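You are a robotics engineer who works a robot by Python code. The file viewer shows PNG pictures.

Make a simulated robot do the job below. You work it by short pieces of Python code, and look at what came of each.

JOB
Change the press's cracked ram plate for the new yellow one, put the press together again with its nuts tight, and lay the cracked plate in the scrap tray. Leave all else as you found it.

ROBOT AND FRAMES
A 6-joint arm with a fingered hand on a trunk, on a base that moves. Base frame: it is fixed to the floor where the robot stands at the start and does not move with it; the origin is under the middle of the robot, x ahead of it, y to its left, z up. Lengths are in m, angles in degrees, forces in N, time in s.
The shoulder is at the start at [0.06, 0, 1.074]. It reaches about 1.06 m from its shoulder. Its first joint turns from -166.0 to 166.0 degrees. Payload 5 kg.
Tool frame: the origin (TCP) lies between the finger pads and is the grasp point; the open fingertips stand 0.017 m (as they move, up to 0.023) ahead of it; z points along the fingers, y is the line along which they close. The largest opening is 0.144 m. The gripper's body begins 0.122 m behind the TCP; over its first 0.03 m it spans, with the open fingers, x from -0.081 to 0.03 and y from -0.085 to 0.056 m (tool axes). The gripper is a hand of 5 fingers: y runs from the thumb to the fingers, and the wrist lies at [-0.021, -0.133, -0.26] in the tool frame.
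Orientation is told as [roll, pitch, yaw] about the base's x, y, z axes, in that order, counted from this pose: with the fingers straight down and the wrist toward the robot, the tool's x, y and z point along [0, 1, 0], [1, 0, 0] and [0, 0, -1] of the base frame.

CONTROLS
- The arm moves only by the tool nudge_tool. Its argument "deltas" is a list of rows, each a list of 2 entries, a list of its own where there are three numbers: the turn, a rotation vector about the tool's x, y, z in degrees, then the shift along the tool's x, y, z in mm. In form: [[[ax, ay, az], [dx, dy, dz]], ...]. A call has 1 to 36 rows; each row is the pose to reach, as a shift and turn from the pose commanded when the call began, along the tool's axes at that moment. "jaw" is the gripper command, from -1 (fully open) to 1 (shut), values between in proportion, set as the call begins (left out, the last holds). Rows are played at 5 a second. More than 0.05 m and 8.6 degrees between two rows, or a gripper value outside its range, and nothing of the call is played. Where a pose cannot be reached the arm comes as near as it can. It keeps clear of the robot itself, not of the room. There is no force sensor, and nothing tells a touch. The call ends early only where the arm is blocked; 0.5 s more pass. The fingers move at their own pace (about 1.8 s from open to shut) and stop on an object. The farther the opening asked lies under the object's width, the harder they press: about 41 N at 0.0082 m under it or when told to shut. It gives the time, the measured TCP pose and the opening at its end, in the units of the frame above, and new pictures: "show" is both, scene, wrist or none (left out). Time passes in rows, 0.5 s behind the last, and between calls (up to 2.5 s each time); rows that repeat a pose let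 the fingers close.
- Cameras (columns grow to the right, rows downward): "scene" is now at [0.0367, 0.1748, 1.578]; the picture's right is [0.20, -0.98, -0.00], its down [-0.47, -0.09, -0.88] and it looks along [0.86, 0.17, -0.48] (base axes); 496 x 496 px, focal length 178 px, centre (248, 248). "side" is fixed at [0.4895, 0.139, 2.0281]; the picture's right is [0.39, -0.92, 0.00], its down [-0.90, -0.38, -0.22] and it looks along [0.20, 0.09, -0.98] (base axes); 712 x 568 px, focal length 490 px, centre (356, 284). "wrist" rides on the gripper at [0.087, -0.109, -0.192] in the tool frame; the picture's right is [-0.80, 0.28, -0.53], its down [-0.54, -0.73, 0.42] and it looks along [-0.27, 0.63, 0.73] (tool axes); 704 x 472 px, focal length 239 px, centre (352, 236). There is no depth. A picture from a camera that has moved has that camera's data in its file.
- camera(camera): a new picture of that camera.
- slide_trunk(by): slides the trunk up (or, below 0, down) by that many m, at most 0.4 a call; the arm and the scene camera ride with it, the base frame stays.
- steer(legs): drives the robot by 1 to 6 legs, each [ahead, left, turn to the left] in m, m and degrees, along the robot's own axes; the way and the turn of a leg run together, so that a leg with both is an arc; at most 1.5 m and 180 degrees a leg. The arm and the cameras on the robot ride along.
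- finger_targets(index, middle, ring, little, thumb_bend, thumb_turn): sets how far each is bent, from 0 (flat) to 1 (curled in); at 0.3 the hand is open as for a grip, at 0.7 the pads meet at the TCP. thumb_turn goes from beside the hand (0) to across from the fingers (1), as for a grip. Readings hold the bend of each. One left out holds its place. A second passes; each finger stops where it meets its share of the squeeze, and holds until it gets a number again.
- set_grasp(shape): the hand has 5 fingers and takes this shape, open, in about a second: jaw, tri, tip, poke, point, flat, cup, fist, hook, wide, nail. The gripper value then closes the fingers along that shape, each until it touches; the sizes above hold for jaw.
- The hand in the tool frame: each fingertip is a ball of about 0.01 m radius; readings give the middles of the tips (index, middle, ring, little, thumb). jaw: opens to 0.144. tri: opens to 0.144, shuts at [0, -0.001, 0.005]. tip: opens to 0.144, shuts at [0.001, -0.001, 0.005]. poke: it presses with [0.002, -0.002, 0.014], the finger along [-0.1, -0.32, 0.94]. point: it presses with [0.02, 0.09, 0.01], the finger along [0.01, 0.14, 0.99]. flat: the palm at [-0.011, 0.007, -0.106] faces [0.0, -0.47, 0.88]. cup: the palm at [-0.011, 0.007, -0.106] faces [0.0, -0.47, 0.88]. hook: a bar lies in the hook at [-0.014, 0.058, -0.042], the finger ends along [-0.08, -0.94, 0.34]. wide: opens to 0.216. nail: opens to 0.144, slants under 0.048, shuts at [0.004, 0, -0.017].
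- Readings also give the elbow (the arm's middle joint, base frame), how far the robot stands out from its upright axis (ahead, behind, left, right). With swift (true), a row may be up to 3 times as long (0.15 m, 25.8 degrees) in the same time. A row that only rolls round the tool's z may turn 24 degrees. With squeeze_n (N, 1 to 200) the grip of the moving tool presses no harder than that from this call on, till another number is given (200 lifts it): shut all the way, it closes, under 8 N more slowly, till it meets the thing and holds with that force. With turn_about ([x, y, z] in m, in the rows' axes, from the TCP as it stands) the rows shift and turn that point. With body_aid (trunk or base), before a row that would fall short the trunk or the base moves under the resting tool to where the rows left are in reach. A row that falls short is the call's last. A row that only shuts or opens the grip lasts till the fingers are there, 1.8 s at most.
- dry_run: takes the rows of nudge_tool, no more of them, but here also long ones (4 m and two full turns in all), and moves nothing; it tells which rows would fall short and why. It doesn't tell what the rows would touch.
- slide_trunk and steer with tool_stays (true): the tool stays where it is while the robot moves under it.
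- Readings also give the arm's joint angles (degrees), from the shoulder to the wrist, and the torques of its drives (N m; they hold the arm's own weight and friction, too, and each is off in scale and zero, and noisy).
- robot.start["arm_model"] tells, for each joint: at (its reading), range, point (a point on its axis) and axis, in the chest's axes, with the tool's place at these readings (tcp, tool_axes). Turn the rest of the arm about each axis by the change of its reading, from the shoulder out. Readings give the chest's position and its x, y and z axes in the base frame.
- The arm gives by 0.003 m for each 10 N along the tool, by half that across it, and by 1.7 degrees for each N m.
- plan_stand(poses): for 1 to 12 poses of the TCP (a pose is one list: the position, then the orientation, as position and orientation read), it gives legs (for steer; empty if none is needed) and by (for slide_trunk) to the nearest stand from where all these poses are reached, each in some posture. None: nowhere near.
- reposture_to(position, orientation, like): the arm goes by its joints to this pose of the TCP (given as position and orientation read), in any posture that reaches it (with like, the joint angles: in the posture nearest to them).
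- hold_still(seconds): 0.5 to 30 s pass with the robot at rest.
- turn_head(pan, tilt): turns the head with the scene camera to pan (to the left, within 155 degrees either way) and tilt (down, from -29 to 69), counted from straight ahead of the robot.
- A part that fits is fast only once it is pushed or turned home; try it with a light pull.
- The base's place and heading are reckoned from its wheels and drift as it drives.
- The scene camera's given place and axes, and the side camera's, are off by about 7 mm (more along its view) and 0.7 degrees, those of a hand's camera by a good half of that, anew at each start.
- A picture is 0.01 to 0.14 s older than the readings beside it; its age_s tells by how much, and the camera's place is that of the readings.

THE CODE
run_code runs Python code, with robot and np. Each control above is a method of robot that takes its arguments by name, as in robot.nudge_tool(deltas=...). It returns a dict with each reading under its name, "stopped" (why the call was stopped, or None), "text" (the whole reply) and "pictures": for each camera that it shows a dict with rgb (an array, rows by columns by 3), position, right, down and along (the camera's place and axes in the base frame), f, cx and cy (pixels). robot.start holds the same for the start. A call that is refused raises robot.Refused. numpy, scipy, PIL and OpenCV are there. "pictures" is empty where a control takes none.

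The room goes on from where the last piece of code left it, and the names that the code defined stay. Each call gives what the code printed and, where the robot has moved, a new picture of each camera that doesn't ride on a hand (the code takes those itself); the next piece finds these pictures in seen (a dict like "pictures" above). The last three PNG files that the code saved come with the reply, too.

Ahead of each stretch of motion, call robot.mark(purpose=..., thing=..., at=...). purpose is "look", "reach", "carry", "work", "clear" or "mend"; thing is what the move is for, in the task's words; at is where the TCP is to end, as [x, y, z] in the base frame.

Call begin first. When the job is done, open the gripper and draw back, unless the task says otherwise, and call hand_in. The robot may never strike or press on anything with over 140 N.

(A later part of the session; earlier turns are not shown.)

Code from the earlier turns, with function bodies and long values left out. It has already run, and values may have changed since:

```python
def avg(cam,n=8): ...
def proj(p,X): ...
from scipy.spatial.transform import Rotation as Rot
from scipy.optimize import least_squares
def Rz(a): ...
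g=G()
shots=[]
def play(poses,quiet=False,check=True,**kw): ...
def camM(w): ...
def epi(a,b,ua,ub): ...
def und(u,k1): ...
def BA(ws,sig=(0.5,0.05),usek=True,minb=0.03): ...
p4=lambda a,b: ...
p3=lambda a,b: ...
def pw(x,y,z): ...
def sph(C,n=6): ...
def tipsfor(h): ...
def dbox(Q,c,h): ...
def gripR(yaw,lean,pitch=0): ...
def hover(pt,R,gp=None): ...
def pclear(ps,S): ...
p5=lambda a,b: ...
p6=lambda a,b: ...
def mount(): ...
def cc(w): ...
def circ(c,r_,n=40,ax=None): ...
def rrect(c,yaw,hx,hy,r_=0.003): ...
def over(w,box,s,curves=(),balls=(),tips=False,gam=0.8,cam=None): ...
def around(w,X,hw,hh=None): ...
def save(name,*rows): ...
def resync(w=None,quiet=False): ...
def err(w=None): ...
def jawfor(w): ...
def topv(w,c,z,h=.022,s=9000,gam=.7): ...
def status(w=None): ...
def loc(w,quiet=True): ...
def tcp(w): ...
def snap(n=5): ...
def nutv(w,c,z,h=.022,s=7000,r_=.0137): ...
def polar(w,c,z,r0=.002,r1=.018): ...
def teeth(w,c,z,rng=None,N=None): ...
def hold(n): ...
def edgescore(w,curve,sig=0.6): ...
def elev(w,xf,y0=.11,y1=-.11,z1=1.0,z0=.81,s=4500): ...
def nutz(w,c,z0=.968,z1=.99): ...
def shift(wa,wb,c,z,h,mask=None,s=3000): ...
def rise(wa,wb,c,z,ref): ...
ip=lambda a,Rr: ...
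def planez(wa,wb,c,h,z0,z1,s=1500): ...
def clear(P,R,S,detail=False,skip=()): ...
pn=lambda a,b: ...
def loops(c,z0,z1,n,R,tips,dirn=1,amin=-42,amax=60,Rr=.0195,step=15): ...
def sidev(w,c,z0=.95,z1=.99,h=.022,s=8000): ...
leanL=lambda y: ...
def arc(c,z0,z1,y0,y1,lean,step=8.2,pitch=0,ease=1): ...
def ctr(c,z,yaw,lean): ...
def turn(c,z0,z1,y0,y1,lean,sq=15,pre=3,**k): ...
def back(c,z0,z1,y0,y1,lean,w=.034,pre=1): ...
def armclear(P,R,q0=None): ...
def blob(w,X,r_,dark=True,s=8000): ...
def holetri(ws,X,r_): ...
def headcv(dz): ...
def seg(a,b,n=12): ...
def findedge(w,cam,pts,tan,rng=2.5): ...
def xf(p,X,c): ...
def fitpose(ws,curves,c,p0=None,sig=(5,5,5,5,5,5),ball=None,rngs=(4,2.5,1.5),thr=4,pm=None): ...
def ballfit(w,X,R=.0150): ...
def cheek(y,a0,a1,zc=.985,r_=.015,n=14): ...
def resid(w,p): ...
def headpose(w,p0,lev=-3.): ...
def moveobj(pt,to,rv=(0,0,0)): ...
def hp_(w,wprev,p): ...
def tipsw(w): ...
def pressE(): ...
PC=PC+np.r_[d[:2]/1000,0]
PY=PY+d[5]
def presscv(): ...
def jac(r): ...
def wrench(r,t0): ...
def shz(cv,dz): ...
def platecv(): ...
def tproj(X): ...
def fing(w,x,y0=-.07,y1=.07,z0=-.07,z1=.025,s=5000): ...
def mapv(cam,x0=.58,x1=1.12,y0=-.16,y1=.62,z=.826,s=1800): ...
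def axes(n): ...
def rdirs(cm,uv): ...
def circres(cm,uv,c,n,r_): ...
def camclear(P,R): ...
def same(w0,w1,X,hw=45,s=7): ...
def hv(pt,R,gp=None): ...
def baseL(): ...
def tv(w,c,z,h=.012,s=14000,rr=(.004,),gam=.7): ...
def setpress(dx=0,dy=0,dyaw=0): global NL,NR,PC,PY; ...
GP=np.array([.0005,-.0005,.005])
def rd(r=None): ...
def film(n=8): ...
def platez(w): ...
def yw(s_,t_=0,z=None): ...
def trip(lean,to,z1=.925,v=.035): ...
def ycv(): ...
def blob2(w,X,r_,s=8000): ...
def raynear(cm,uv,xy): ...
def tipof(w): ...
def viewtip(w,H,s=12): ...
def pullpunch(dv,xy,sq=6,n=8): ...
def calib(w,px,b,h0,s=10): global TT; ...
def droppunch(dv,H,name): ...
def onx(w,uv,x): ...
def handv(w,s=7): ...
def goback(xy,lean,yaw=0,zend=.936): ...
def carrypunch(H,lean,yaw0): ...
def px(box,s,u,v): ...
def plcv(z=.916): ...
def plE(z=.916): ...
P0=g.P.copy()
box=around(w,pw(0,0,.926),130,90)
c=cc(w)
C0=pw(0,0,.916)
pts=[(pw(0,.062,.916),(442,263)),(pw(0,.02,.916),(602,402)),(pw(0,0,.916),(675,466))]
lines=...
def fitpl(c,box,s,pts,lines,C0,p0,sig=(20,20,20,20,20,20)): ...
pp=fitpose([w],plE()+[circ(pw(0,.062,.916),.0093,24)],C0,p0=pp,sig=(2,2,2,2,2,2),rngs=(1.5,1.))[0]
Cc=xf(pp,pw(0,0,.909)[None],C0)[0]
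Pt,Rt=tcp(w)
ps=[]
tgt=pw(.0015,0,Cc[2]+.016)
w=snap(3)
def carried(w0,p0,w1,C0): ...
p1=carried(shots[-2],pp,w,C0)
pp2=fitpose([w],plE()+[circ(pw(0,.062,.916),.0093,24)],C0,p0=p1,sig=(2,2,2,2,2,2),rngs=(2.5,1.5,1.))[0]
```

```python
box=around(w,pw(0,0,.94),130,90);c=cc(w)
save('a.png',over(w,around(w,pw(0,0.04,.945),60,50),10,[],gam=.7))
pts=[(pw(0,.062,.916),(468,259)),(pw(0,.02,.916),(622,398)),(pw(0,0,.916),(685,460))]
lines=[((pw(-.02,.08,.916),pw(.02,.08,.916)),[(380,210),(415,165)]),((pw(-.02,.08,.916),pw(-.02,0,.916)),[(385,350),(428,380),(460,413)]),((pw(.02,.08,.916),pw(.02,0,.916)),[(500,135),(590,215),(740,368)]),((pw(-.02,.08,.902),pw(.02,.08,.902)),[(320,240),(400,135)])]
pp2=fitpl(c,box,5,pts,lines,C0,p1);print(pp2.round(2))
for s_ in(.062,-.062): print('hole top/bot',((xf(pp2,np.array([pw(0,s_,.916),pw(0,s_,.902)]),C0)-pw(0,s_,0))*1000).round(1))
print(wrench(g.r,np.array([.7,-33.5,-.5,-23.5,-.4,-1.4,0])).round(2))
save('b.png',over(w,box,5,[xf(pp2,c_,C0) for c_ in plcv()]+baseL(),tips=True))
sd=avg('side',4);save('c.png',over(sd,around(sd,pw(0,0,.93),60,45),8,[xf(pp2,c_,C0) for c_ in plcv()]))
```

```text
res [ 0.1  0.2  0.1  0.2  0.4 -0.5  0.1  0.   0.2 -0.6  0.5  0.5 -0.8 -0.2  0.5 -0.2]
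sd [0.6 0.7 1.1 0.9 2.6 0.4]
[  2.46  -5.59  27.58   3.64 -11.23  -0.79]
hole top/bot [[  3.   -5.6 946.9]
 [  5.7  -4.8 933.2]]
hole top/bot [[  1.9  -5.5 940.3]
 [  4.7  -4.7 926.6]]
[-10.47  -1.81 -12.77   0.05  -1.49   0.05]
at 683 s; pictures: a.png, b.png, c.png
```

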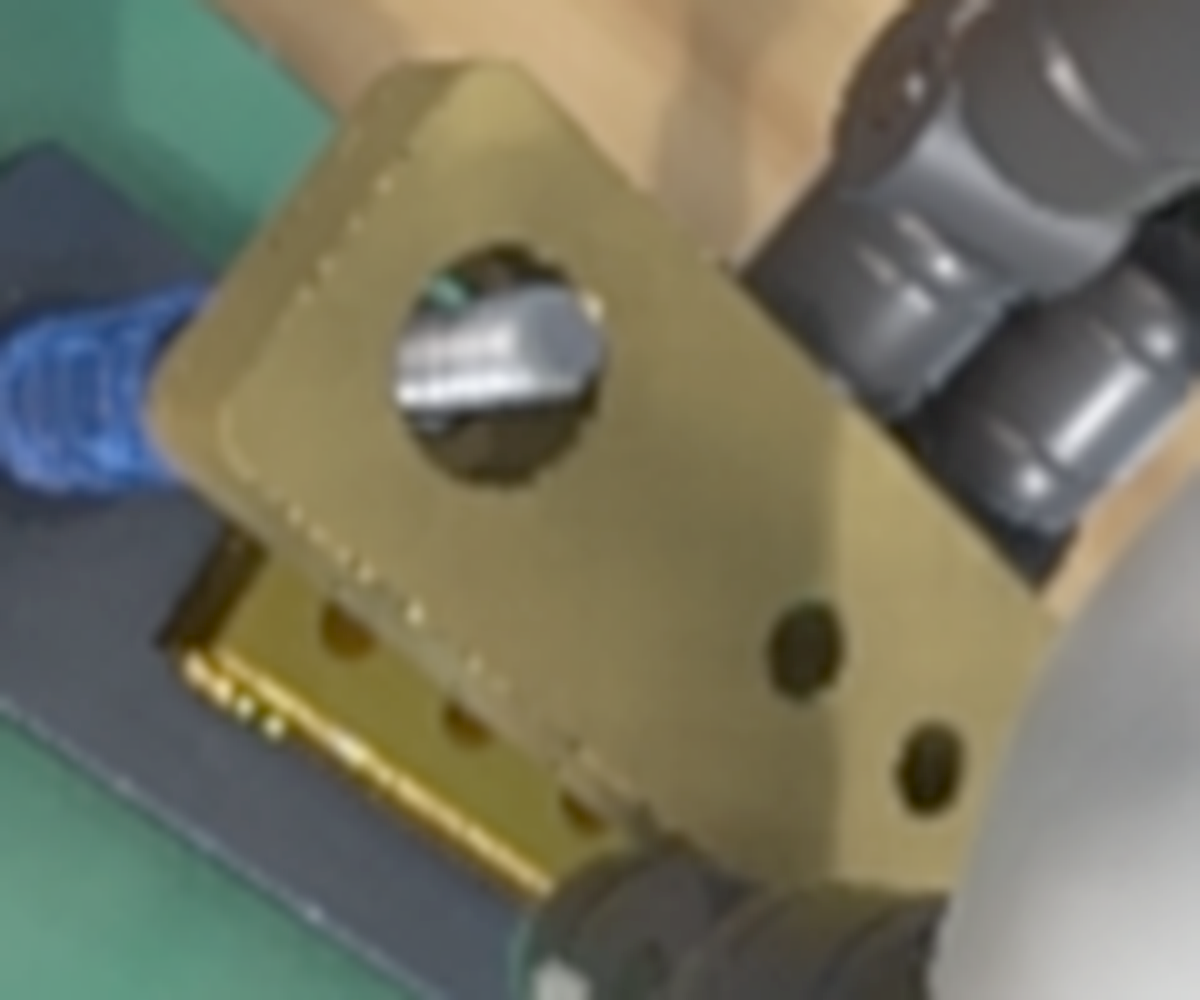

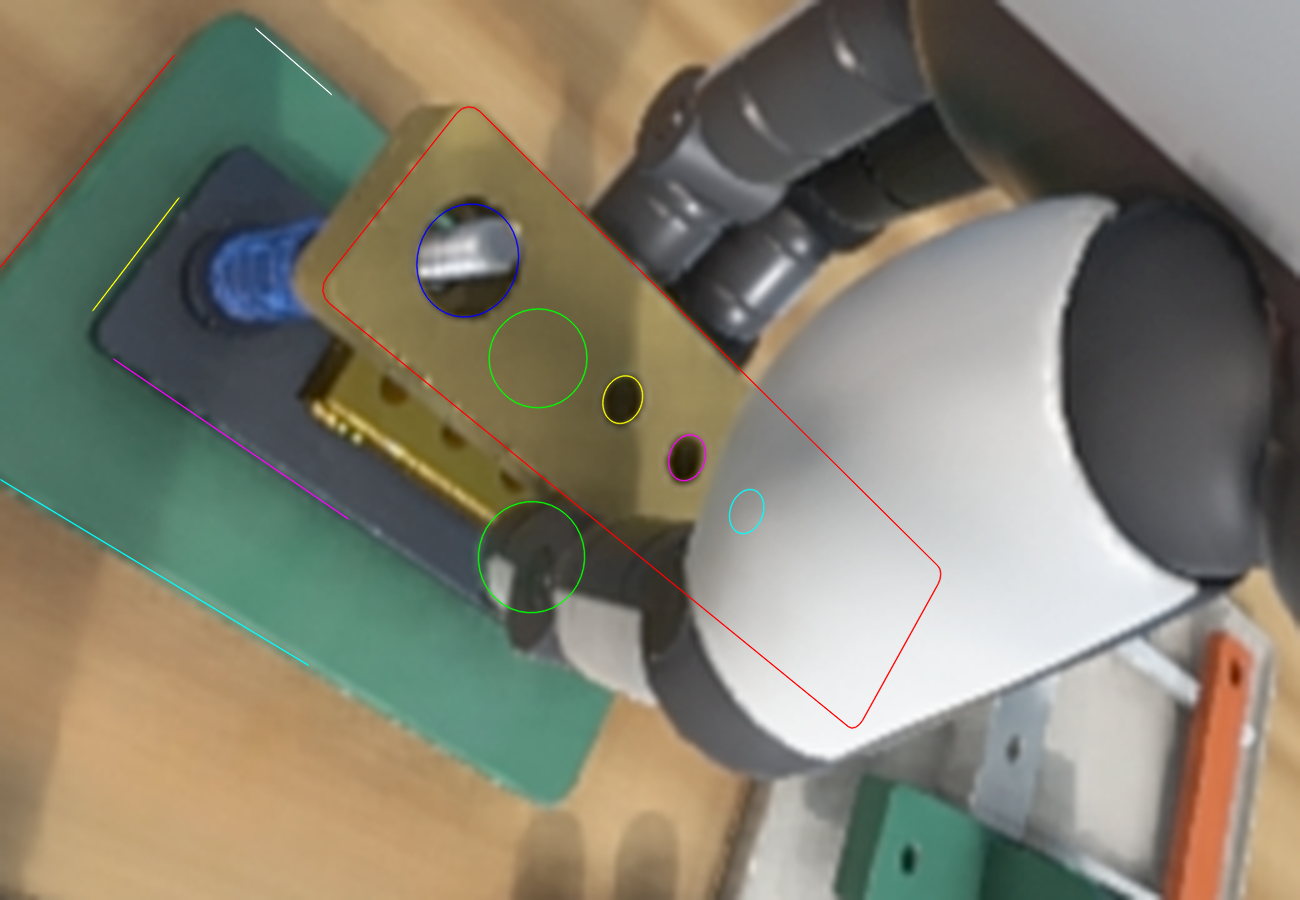

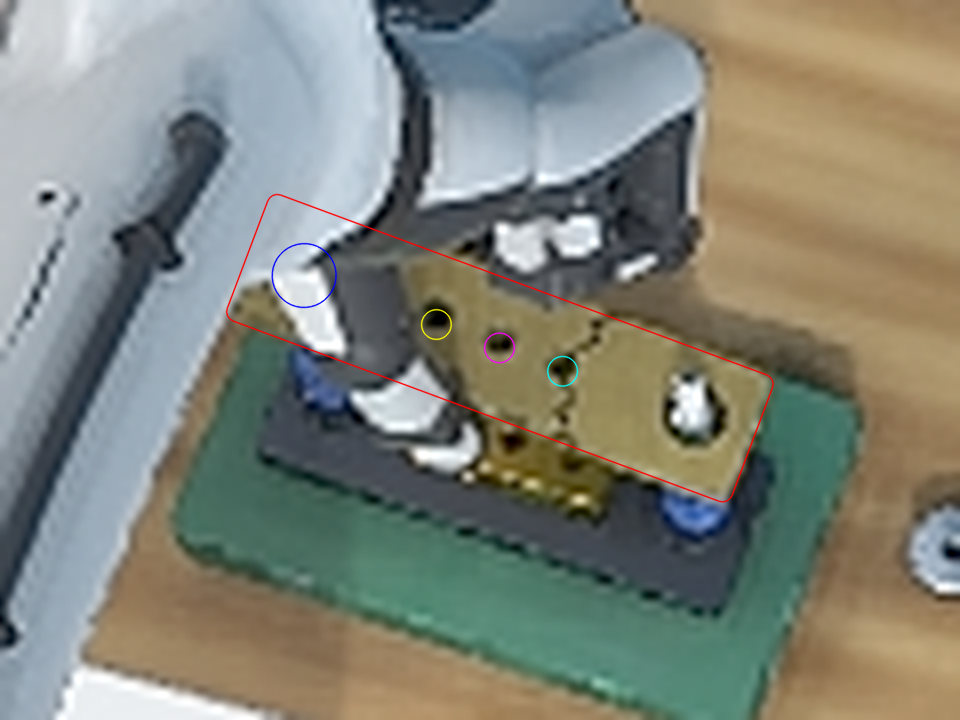

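```python
def inplate(w,p):
    P_,R_=tcp(w);T=P_+np.array(w['r']['fingertips'])@R_.T
    Q=Rot.from_rotvec(np.radians(p[3:])).as_matrix();return (((T-C0-p[:3]/1000)@Q)@Rz(PY)*1000).round(1)
pp2[:3]+=[-1.3,1.7,2.5]
print(inplate(w,pp2));print(inplate(shots[-2],pp))
Cc=xf(pp2,pw(0,0,.909)[None],C0)[0];Pt,Rt=tcp(w)
ps=[];tgt=Cc+[0,.0012,.045]
for f,h in((.3,.05),(.6,.13),(.9,.23),(1,.35),(1,.48),(1,.62),(1,.76),(1,.9),(1,1)):
    to=Cc+(tgt-Cc)*np.array([f,f,h]);Q=Rot.from_rotvec(np.radians(np.array([-2,5,0])*f)).as_matrix()
    ps.append((to+Q@(Pt-Cc)+(g.P-Pt),Q@g.R))
play(ps,quiet=True);rd()
w=snap(3);status();p1=carried(shots[-2],pp2,w,C0);print(p1.round(2))
save('a.png',over(w,around(w,pw(0,0,.98),130,90),5,[xf(p1,c_,C0) for c_ in plcv()]+baseL(),tips=True))
```

```text
[[  1.9  19.5 -33. ]
 [  3.1  -5.5 -26.9]
 [ 27.7  -2.5  71.7]
 [ 31.9 -16.5  81.7]
 [-30.7   6.5 -14.7]]
[[  7.2  16.3 -34.1]
 [ 10.2  -6.6 -28.1]
 [ 19.5  -7.9  74.3]
 [ 22.3 -22.2  84.3]
 [-28.3   4.9 -18.1]]
684.9 err [-1.3 -1.  -1.8] w 0.015 gap 35.1 tipz [6.7 5.8 4.1] ring -0.0829 tq [1.18, -38.64, -0.32, -25.84, -0.94, -1.2, -0.06]
err [-1.24 -0.83 -3.67] [ 0.15 -0.02 -0.17] tips [0.0118, 0.0173, 0.0067] [0.0007, -0.0171, 0.0041] mid [0.8824 0.4026 0.969 ] dz -13.4 gap 35.2 ang -2.7 tq [1.18, -38.64, -0.32, -25.84, -0.94, -1.2, -0.06]
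[ 5.17 -2.48 78.98  1.54 -6.55 -0.66]
at 685 s; pictures: scene, side, a.png
```

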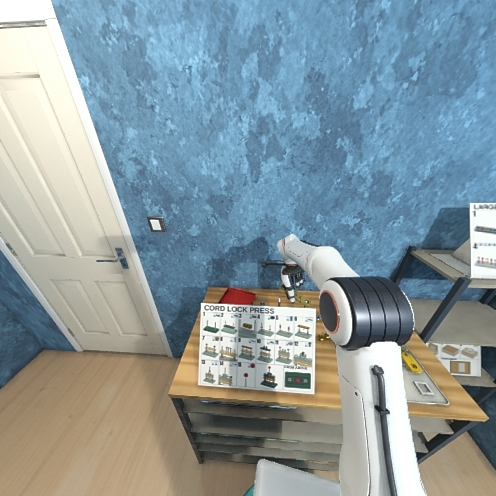

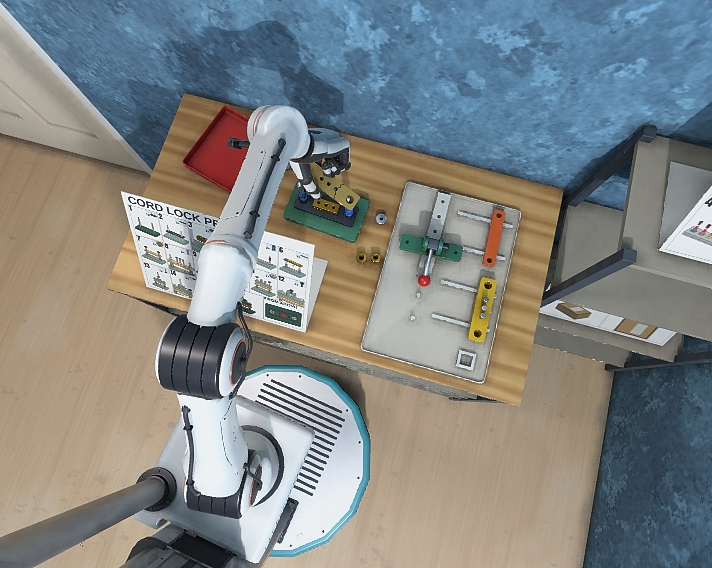

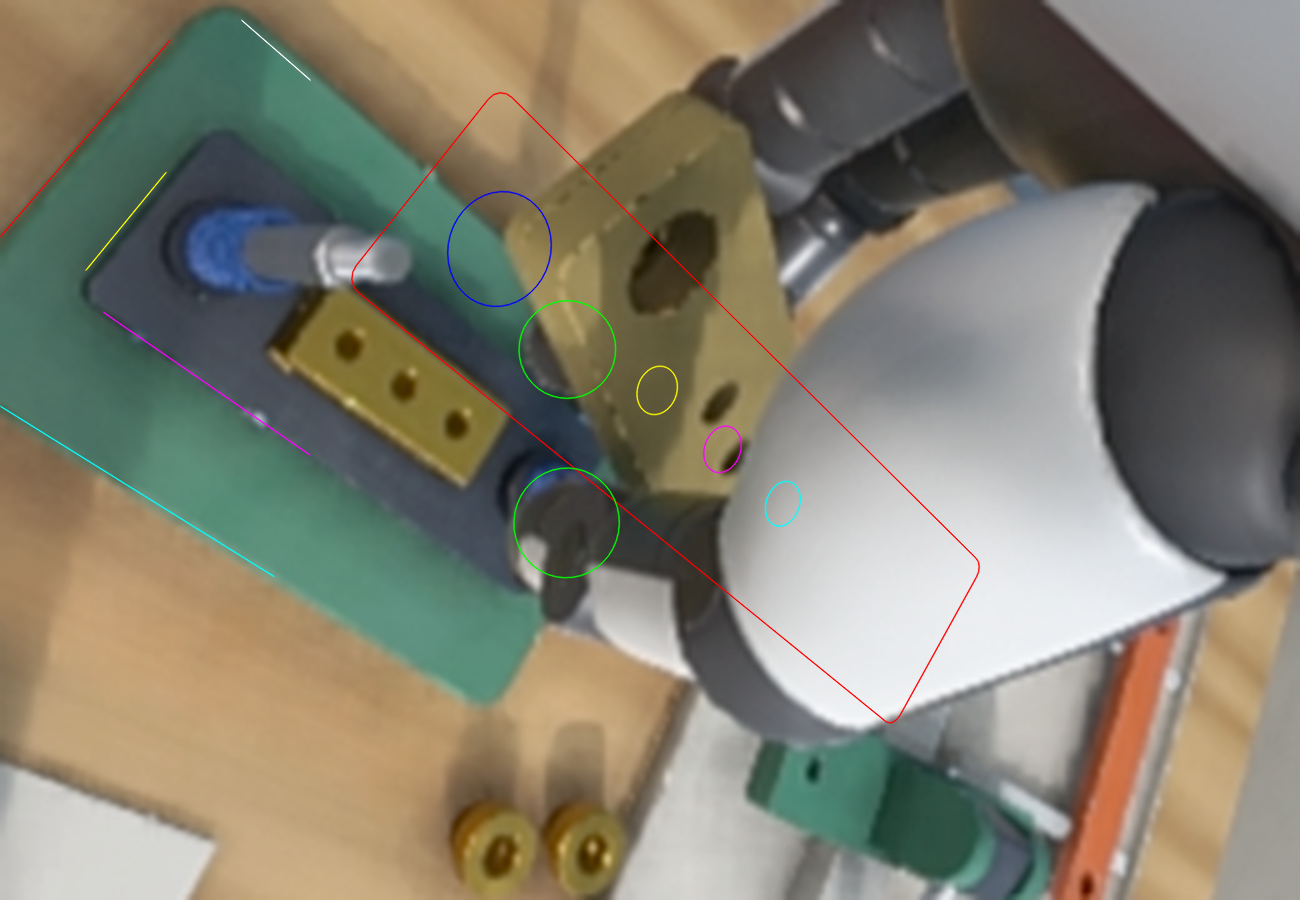

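```python
w=snap(5);box=around(w,pw(0,0,.98),130,90);c=cc(w)
pts=[(pw(0,.062,.916),(673,262)),(pw(0,.02,.916),(720,402)),(pw(0,0,.916),(735,455))]
lines=[((pw(-.02,.08,.916),pw(.02,.08,.916)),[(585,245),(690,158)]),((pw(-.02,.08,.916),pw(-.02,0,.916)),[(575,325),(612,430)]),((pw(.02,.08,.916),pw(.02,0,.916)),[(762,180),(790,340)]),((pw(-.02,.08,.902),pw(.02,.08,.902)),[(530,205),(650,105)]),((pw(-.02,.08,.902),pw(-.02,0,.902)),[(520,290),(590,430)])]
pp3=fitpl(c,box,5,pts,lines,C0,[5,-3,70,25,-6,-5],sig=(30,)*6);print(pp3.round(2))
for s_ in(.062,-.062): print('hole top/bot',((xf(pp3,np.array([pw(0,s_,.916),pw(0,s_,.902)]),C0)-pw(0,s_,0))*1000).round(1))
print(inplate(w,pp3))
save('b.png',over(w,box,5,[xf(pp3,c_,C0) for c_ in plcv()]+baseL(),tips=True))
sd=avg('side',6);cv2_=plcv()+[circ(pw(0,-.062,.916),.0095)]
save('c.png',[over(sd,around(sd,pw(0,0,.95),45,40),8,[xf(pp3,c_,C0) for c_ in cv2_]+[circ(pw(0,-.062,.966),.004)]),over(sd,around(sd,pw(0,0,.95),45,40),8,[])])
```

```text
res [ 0.3  0.6 -0.6  0.1 -0.3  0.2 -0.4 -0.2 -0.5  1.2 -0.5  0.5  0.8  0.3  0.5 -0.2]
sd [0.6 1.  1.2 0.5 0.9 0.4]
[  8.27 -11.23  72.14  28.11 -12.04 -11.1 ]
hole top/bot [[  16.7  -18.8 1017.6]
 [  20.1  -12.6 1005.5]]
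hole top/bot [[ -0.1  -3.7 958.7]
 [  3.3   2.6 946.6]]
[[ -8.8  11.4 -37.7]
 [  1.   -5.8 -23.7]
 [ 20.4  38.8  59.4]
 [ 29.2  33.3  74.5]
 [-32.9   6.3 -11.1]]
at 685 s; pictures: b.png, c.png
```

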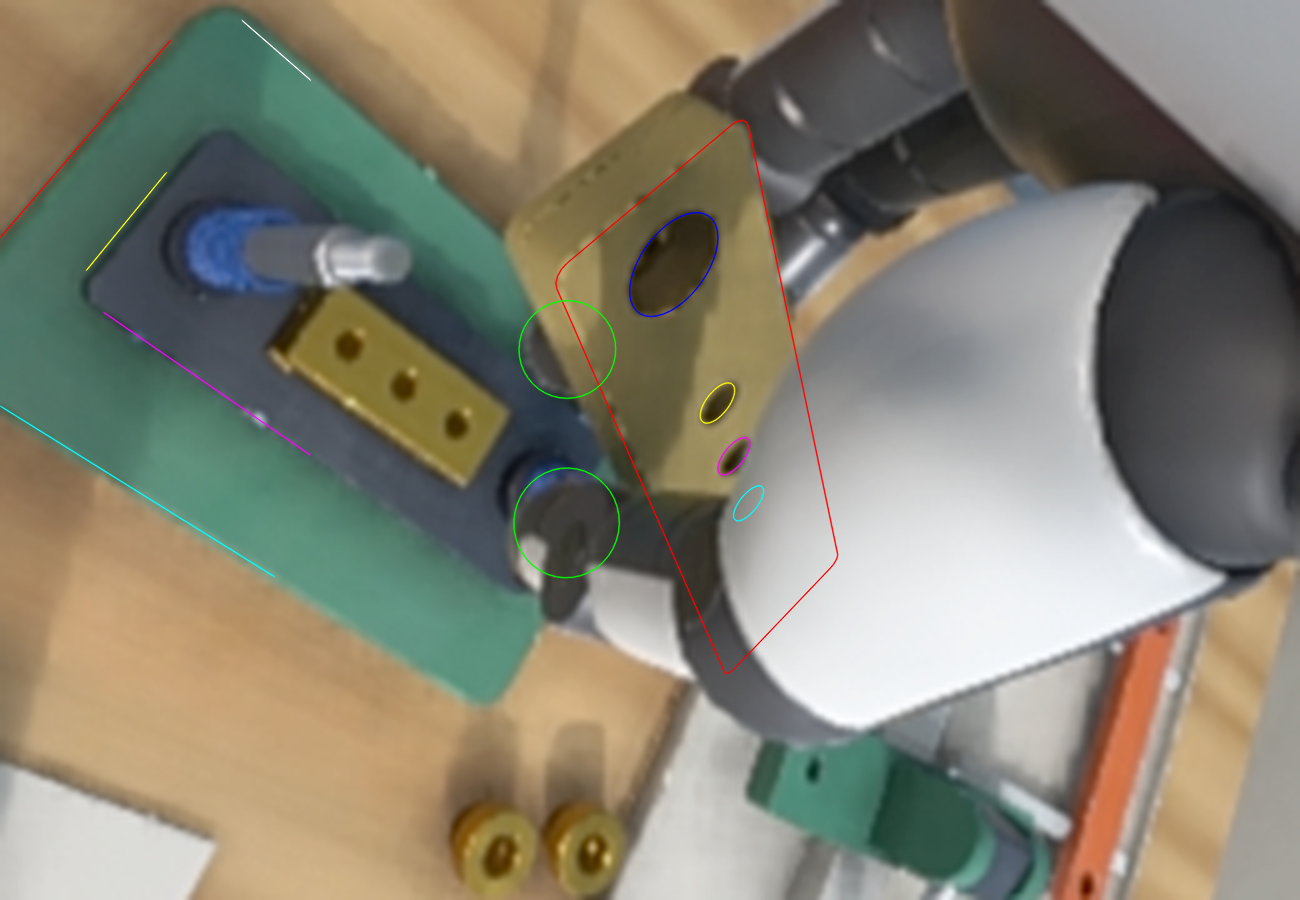

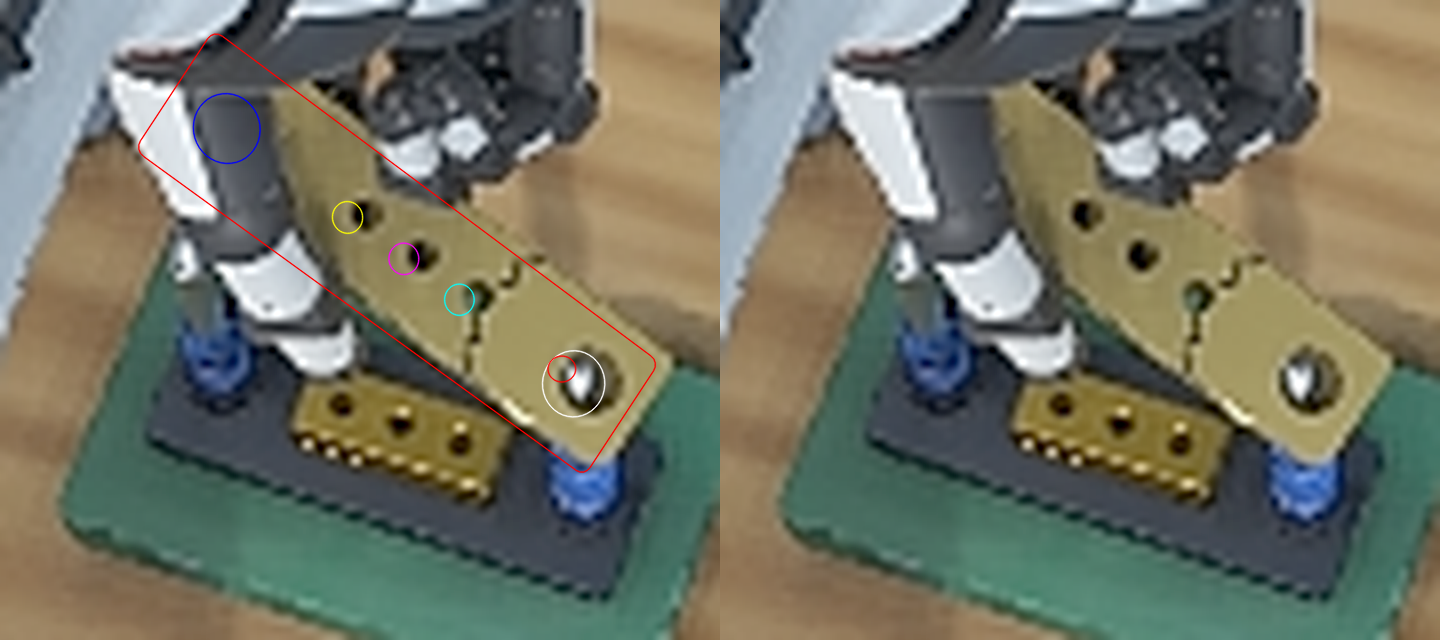

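```python
def T4(P,R): M=np.eye(4);M[:3,:3]=R;M[:3,3]=P;return M
def plT(p): return T4(C0+p[:3]/1000,Rot.from_rotvec(np.radians(p[3:])).as_matrix()@Rz(PY))
def Tp(T): return np.r_[(T[:3,3]-C0)*1000,np.degrees(Rot.from_matrix(T[:3,:3]@Rz(PY).T).as_rotvec())]
def rotab(a,d,deg):
    Q=Rot.from_rotvec(np.radians(deg)*np.array(d)/np.linalg.norm(d)).as_matrix();return T4(np.array(a)-Q@np.array(a),Q)
def ap(T,x): return T[:3,:3]@np.array(x)+T[:3,3]
def holes(T): return [((ap(T,[0,s_,z])-pw(0,s_,0))*1000).round(1).tolist() for s_ in(.062,-.062) for z in(0,-.014)]
Pt,Rt=tcp(w);TH=T4(Pt,Rt);TP=plT(pp3)
# observed relative rotation between before and now
Pa,Ra=tcp(shots[-3]);rel0=np.linalg.inv(T4(Pa,Ra))@plT(pp2);rel1=np.linalg.inv(TH)@TP
D=np.linalg.inv(rel1)@rel0;rv=Rot.from_matrix(D[:3,:3]).as_rotvec();print('rel rot (plate frame)',np.degrees(rv).round(1),(D[:3,3]*1000).round(1))
ax=rv/np.linalg.norm(rv);a0=np.linalg.lstsq(np.eye(3)-D[:3,:3],D[:3,3],rcond=1e-3)[0];print('axis pt',(a0*1000).round(1),ax.round(2))
def lowerplan(d,yaw,hz):
    T1=TP@rotab(a0,ax,d);e=T1[:3,1];y0=np.degrees(np.arctan2(-e[0],e[1]))-PY
    M=rotab(ap(T1,[0,-.062,-.007]),[0,0,1],yaw-y0);T2=M@T1
    M=T4(pw(.0005,-.062,hz)-ap(T2,[0,-.062,-.007]),np.eye(3))@M
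    return M@TH,M@T1
for d in (0,5,10,14,18,22):
    H_,T_=lowerplan(d,0,.9525);print(d,((H_[:3,3]-Pt)*1000).round(1),np.degrees(Rot.from_matrix(H_[:3,:3]@Rt.T).as_rotvec()).round(1),Tp(T_).round(1),holes(T_))
```

```text
rel rot (plate frame) [-25.6   7.   11.8] [-3.5 10.7  2.7]
axis pt [ -5.9   6.4 -16.6] [-0.88  0.24  0.41]
0 [-11.1  -1.3  -0.2] [0.  0.  8.4] [ -0.3 -10.7  72.   28.9  -9.9  -2.9] [[0.1, -18.2, 1017.5], [2.6, -11.5, 1005.4], [-0.7, -3.3, 958.5], [1.7, 3.4, 946.5]]
5 [-11.2   0.6  -5.6] [-0.   0.   7.1] [-0.4 -8.  67.7 24.2 -9.6 -2.3] [[-0.1, -13.2, 1008.5], [2.3, -7.5, 996.0], [-0.7, -2.8, 958.8], [1.7, 2.9, 946.2]]
10 [-11.4   2.  -11.1] [ 0.  -0.   5.9] [-0.4 -5.6 63.1 19.4 -9.2 -1.7] [[-0.3, -9.0, 999.3], [2.0, -4.4, 986.2], [-0.6, -2.3, 959.0], [1.6, 2.3, 946.0]]
14 [-11.5   2.8 -15.5] [-0.  -0.   4.8] [-0.5 -4.  59.4 15.7 -8.8 -1.3] [[-0.3, -6.2, 991.7], [1.8, -2.4, 978.3], [-0.6, -1.8, 959.2], [1.6, 1.9, 945.8]]
18 [-11.6   3.4 -19.9] [ 0.  -0.   3.8] [-0.4 -2.6 55.6 11.9 -8.3 -0.9] [[-0.4, -3.9, 983.9], [1.7, -1.0, 970.4], [-0.5, -1.4, 959.3], [1.5, 1.5, 945.7]]
22 [-11.7   3.6 -24.4] [-0.   0.   2.7] [-0.4 -1.5 51.7  8.2 -7.7 -0.6] [[-0.4, -2.1, 976.0], [1.5, -0.1, 962.3], [-0.4, -1.0, 959.4], [1.4, 1.0, 945.6]]
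at 685 s; pictures: none, as the robot has not moved
```

```python
robot.mark(purpose='mend',thing='cracked ram plate',at=[.874,.405,.957])
off=g.P-Pt;dR=g.R@Rt.T
ps=[]
for f in (.08,.22,.4,.6,.78,.92,1):
    H_,T_=lowerplan(16*f,-8.4*(1-f),.9525);ps.append((H_[:3,3]+off,dR@H_[:3,:3]))
print([(p[0]-g.P).round(4).tolist() for p in ps])
play(ps,quiet=True);rd()
w=snap(4);status();p1=Tp(T_)
box=around(w,pw(0,0,.96),130,90)
save('a.png',over(w,box,5,[xf(p1,c_,C0) for c_ in plcv()]+[circ(pw(0,.062,.966),.004)],tips=True))
```

```text
[[-0.0019, 0.001, -0.0015], [-0.0033, 0.0017, -0.0039], [-0.0051, 0.0023, -0.0071], [-0.0072, 0.0029, -0.0106], [-0.0092, 0.0031, -0.0138], [-0.0107, 0.0032, -0.0163], [-0.0115, 0.0031, -0.0177]]
686.8 err [-1.9  0.2 -2.4] w 0.0208 gap 40.5 tipz [4.9 4.4 3.9] ring -0.0784 tq [0.53, -39.56, -0.2, -25.18, -0.52, -1.31, 0.0]
err [-1.58 -0.   -4.29] [-0.06  0.2  -0.28] tips [0.0125, 0.019, 0.0049] [0.0002, -0.0215, 0.0039] mid [0.8693 0.4063 0.9521] dz -14.1 gap 40.5 ang 3.1 tq [0.53, -39.56, -0.2, -25.18, -0.52, -1.31, 0.0]
at 687 s; pictures: scene, side, a.png
```

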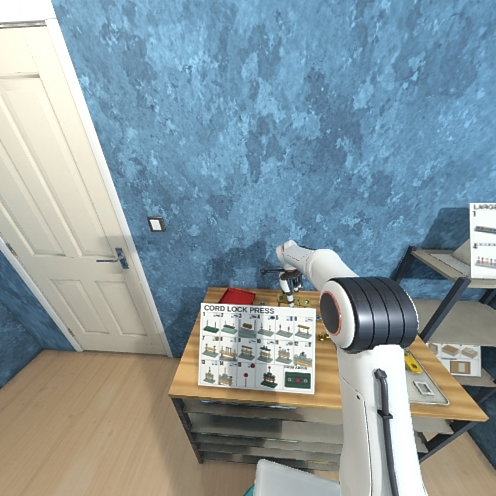

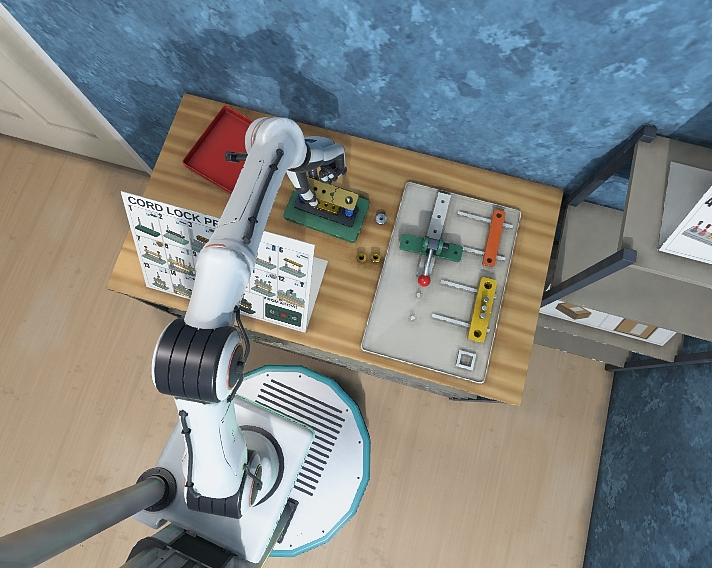

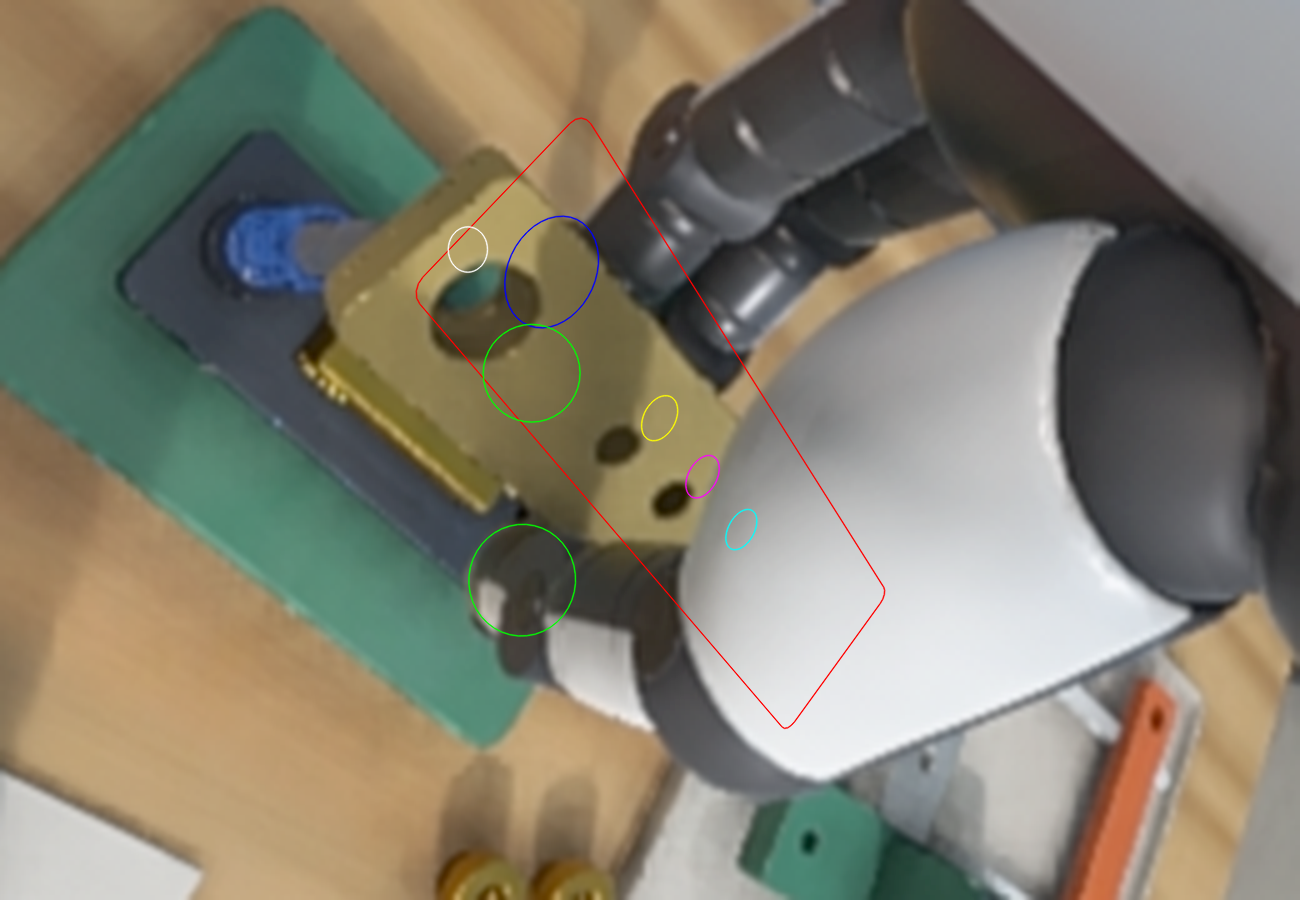

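```python
c=cc(w)
pts=[(pw(0,.062,.916),(486,311)),(pw(0,.02,.916),(617,445)),(pw(0,0,.916),(672,500))]
lines=[((pw(-.02,.08,.916),pw(.02,.08,.916)),[(365,297),(490,185)]),((pw(-.02,.08,.916),pw(-.02,0,.916)),[(345,345),(410,405),(510,490)]),((pw(.02,.08,.916),pw(.02,0,.916)),[(545,200),(640,310),(730,410)]),((pw(-.02,.08,.902),pw(.02,.08,.902)),[(360,245),(460,162)])]
pp4=fitpl(c,box,5,pts,lines,C0,[-5,-3,58,10,-30,0],sig=(30,)*6);print(pp4.round(2))
print(holes(plT(pp4)));print(inplate(w,pp4))
save('b.png',over(w,around(w,pw(0,0.03,.965),70,55),9,[xf(pp4,c_,C0) for c_ in plcv()+[circ(pw(0,.062,.902),.0095)]]+[circ(pw(0,.062,.966),.004)],tips=True))
sd=avg('side',6)
save('c.png',[over(sd,around(sd,pw(0,0,.95),45,40),8,[xf(pp4,c_,C0)+[0,-.005,0] for c_ in cv2_]+[circ(pw(0,-.067,.966),.004)]),over(sd,around(sd,pw(0,0,.95),45,40),8,[])])
```

```text
res [ 0.   0.4  0.2  0.1 -0.  -0.1  0.3 -0.1 -0.   0.4 -0.1 -0.1  0.1 -0.2 -0.2  0.4]
sd [0.5 0.7 1.1 0.8 2.  0.3]
[ -5.76  -5.45  51.01   9.89 -25.85   1.17]
[[-9.0, -6.3, 975.5], [-2.9, -3.9, 963.1], [-2.5, -4.6, 958.5], [3.5, -2.2, 946.1]]
[[ -5.6  24.2 -29.1]
 [  0.8   0.7 -21.8]
 [ 42.   11.3  58. ]
 [ 51.9  -0.6  69.7]
 [-30.   14.4   4. ]]
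at 687 s; pictures: b.png, c.png
```

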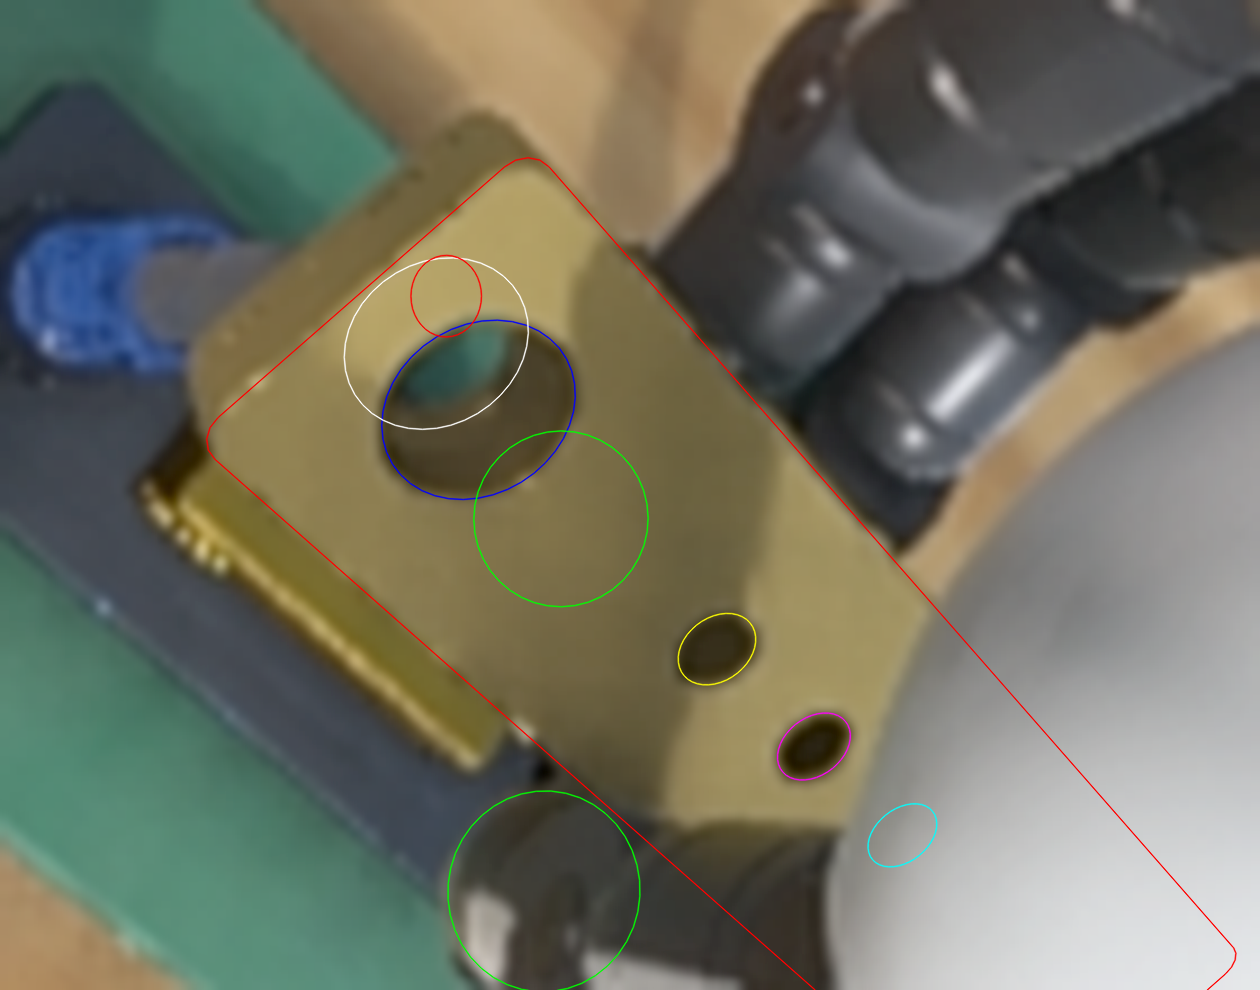

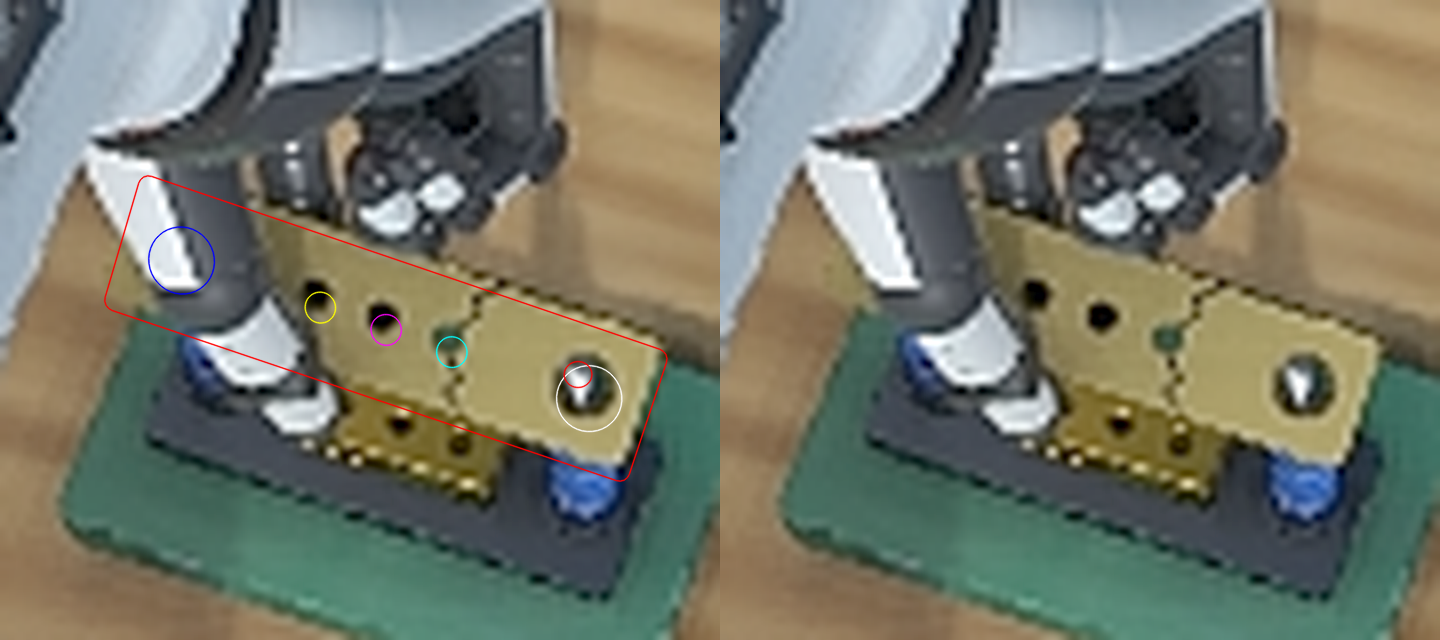

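```python
Pt,Rt=tcp(w);M=Pt+Rt@np.array(w['r']['fingertips'][1]);print(M-PC)
ps=[]
for f in (.1,.27,.46,.65,.82,.94,1):
    Q=Rot.from_rotvec(np.radians(np.array([2,-8,-2.5])*f)).as_matrix()
    ps.append((M+np.array([.001,.002,-.014])*f+Q@(g.P-M),Q@g.R))
play(ps,jaw=jawfor(.023),quiet=True);rd()
w=snap(4);status()
box=around(w,pw(0,0,.95),130,90)
save('a.png',over(w,box,5,[circ(pw(0,.062,.966),.004)],tips=True))
sd=avg('side',6)
save('c.png',over(sd,around(sd,pw(0,0,.95),45,40),8,[]))
```

```text
[ 0.0043 -0.001   0.9481]
688.6 err [-0.9 -1.4  0.1] w 0.0241 gap 45.0 tipz [6.2 6.1 4. ] ring -0.0784 tq [0.97, -35.39, -0.67, -23.83, -0.48, -1.47, 0.05]
err [-0.63 -0.15 -2.2 ] [-0.07  0.37  0.2 ] tips [0.0122, 0.0225, 0.0062] [0.0006, -0.0229, 0.004] mid [0.8714 0.4087 0.9368] dz -10.8 gap 45.1 ang 0.4 tq [0.97, -35.39, -0.67, -23.83, -0.48, -1.47, 0.05]
at 689 s; pictures: scene, side, a.png, c.png
```

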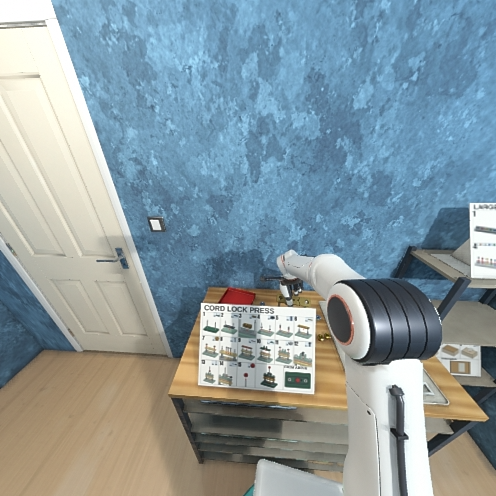

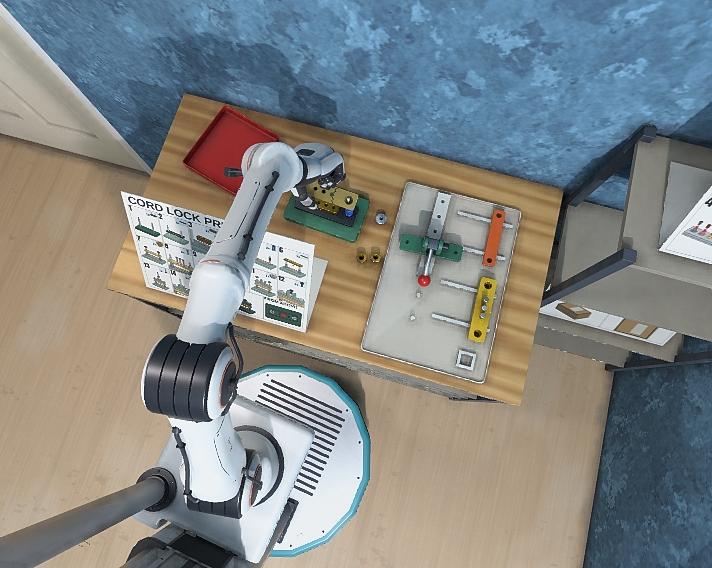

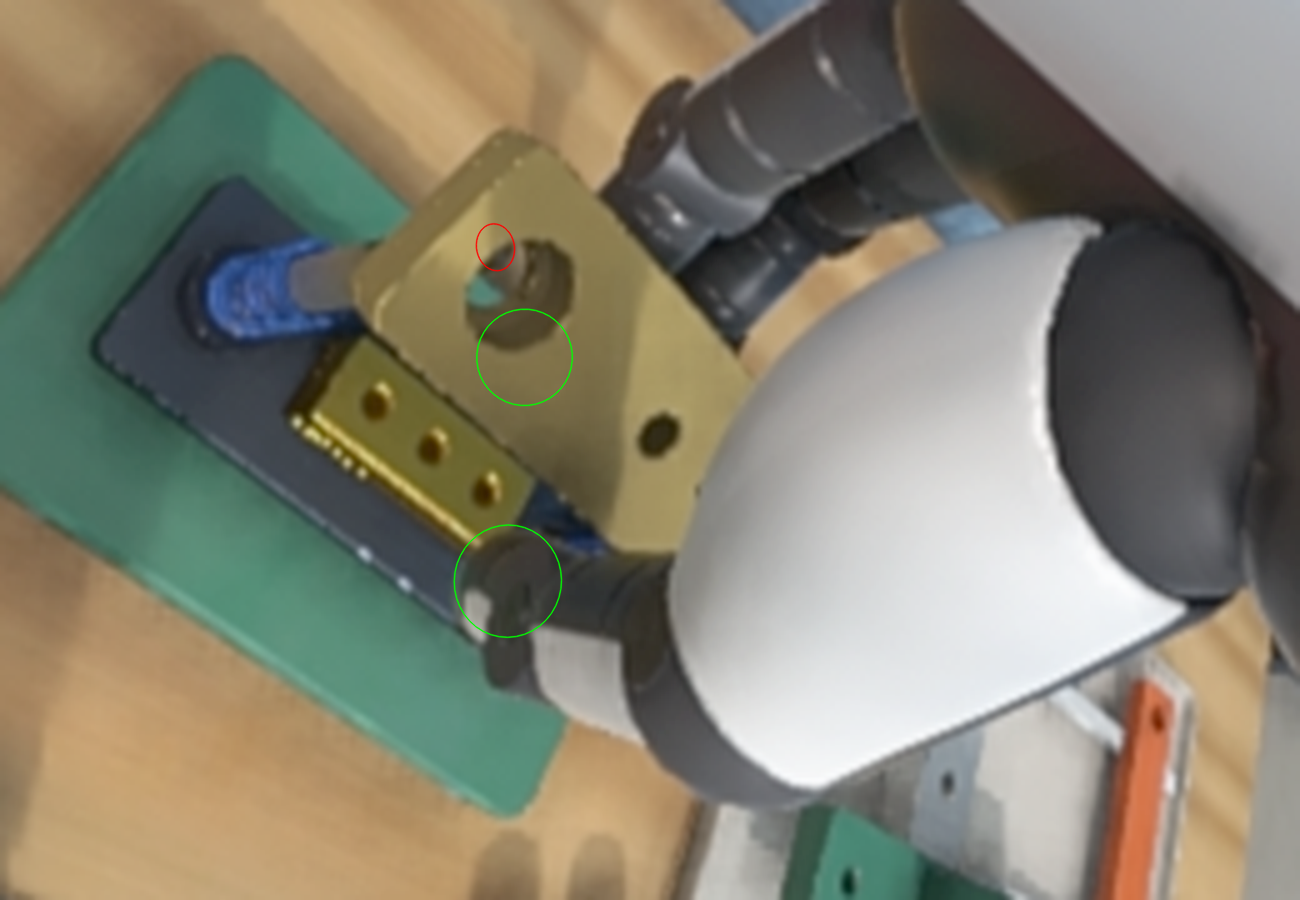

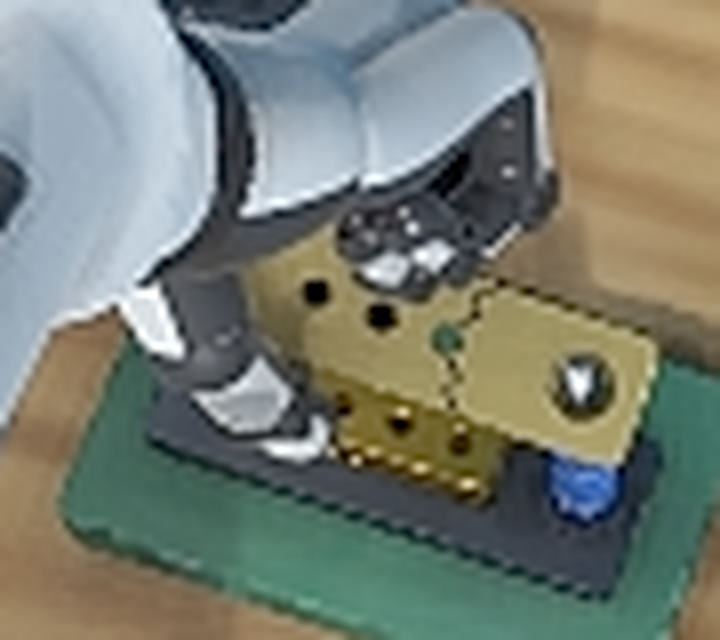

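```python
c=cc(w)
pts=[(pw(0,.062,.916),(520,295)),(pw(0,.02,.916),(658,435))]
lines=[((pw(-.02,.08,.916),pw(.02,.08,.916)),[(400,280),(515,160)]),((pw(-.02,.08,.916),pw(-.02,0,.916)),[(410,362),(505,445),(565,500)]),((pw(.02,.08,.916),pw(.02,0,.916)),[(600,192),(680,282),(745,355)]),((pw(-.02,.08,.902),pw(.02,.08,.902)),[(385,245),(480,150)])]
pp5=fitpl(c,box,5,pts,lines,C0,pp4,sig=(10,)*6);print(pp5.round(2),pp4.round(2))
print(holes(plT(pp5)));print(inplate(w,pp5))
save('b.png',over(w,around(w,pw(0,0.03,.965),70,55),9,[xf(pp4,c_,C0) for c_ in plcv()+[circ(pw(0,.062,.902),.0095)]]+[circ(pw(0,.062,.966),.004)],tips=True))
TP=plT((pp4+pp5)/2)
for lean,pit in((0,0),(-8,0),(-14,0),(-14,6),(-10,10)):
    Rg=TP[:3,:3]@Rz(-PY)@gripR(0,lean,pit)
    tg=hv(ap(TP,[0,0,-.008]),Rg,GP);print(lean,pit,armclear(*tg),camclear(*tg),'stud in tool',((pw(0,-.062,.966)-tg[0])@Rg*1000).round(0),Rg[:,2].round(2))
print(g.R[:,2])
```

```text
res [ 0.8  0.   1.1 -0.1  0.  -0.6  0.2  0.1  0.4 -0.6 -0.7 -0.7  0.9  0.9]
sd [0.7 0.7 1.  1.  2.2 0.5]
[ -5.37  -4.4   52.12   8.45 -28.25   0.5 ] [ -5.76  -5.45  51.01   9.89 -25.85   1.17]
[[-7.7, -5.0, 975.1], [-1.1, -3.0, 962.9], [-3.1, -3.8, 961.2], [3.5, -1.8, 949.0]]
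[[ -8.5  23.7 -43.7]
 [ -4.2  -0.  -36.7]
 [ 27.7   7.1  50.3]
 [ 36.   -5.5  62.5]
 [-39.6  14.4  -9.8]]
0 0 (0.031, array([ -3.5013,   9.6928,   0.    , 128.9511,  -6.3408, -27.9085,  24.7904]), np.float64(0.0)) 0.021 stud in tool [-57.   3.  -4.] [ 0.45  0.16 -0.88]
-8 0 (0.033, array([ -8.7848,   9.0467,   0.    , 128.8476,  21.5002, -26.6084,  -4.0227]), np.float64(0.0)) 0.01 stud in tool [-58.   3.   4.] [ 0.46  0.02 -0.89]
-14 0 (0.032, array([-12.7324,   9.4414,   0.    , 128.1841,  41.7756, -29.6043, -23.0051]), np.float64(0.0)) 0.0 stud in tool [-57.   3.  10.] [ 0.46 -0.09 -0.88]
-14 6 (0.036, array([ -12.0383,    9.243 ,    0.    ,  124.1057, -136.6711,   19.4641,  129.0028]), np.float64(0.0)) 0.012 stud in tool [-57.   2.  10.] [ 0.37 -0.09 -0.92]
-10 10 (0.043, array([  -9.1632,    9.355 ,    0.    ,  121.4089, -131.6943,    9.4231,  128.903 ]), np.float64(0.0)) 0.03 stud in tool [-58.   2.   6.] [ 0.3  -0.02 -0.95]
[-0.1684 -0.2293 -0.9587]
at 689 s; pictures: b.png
```

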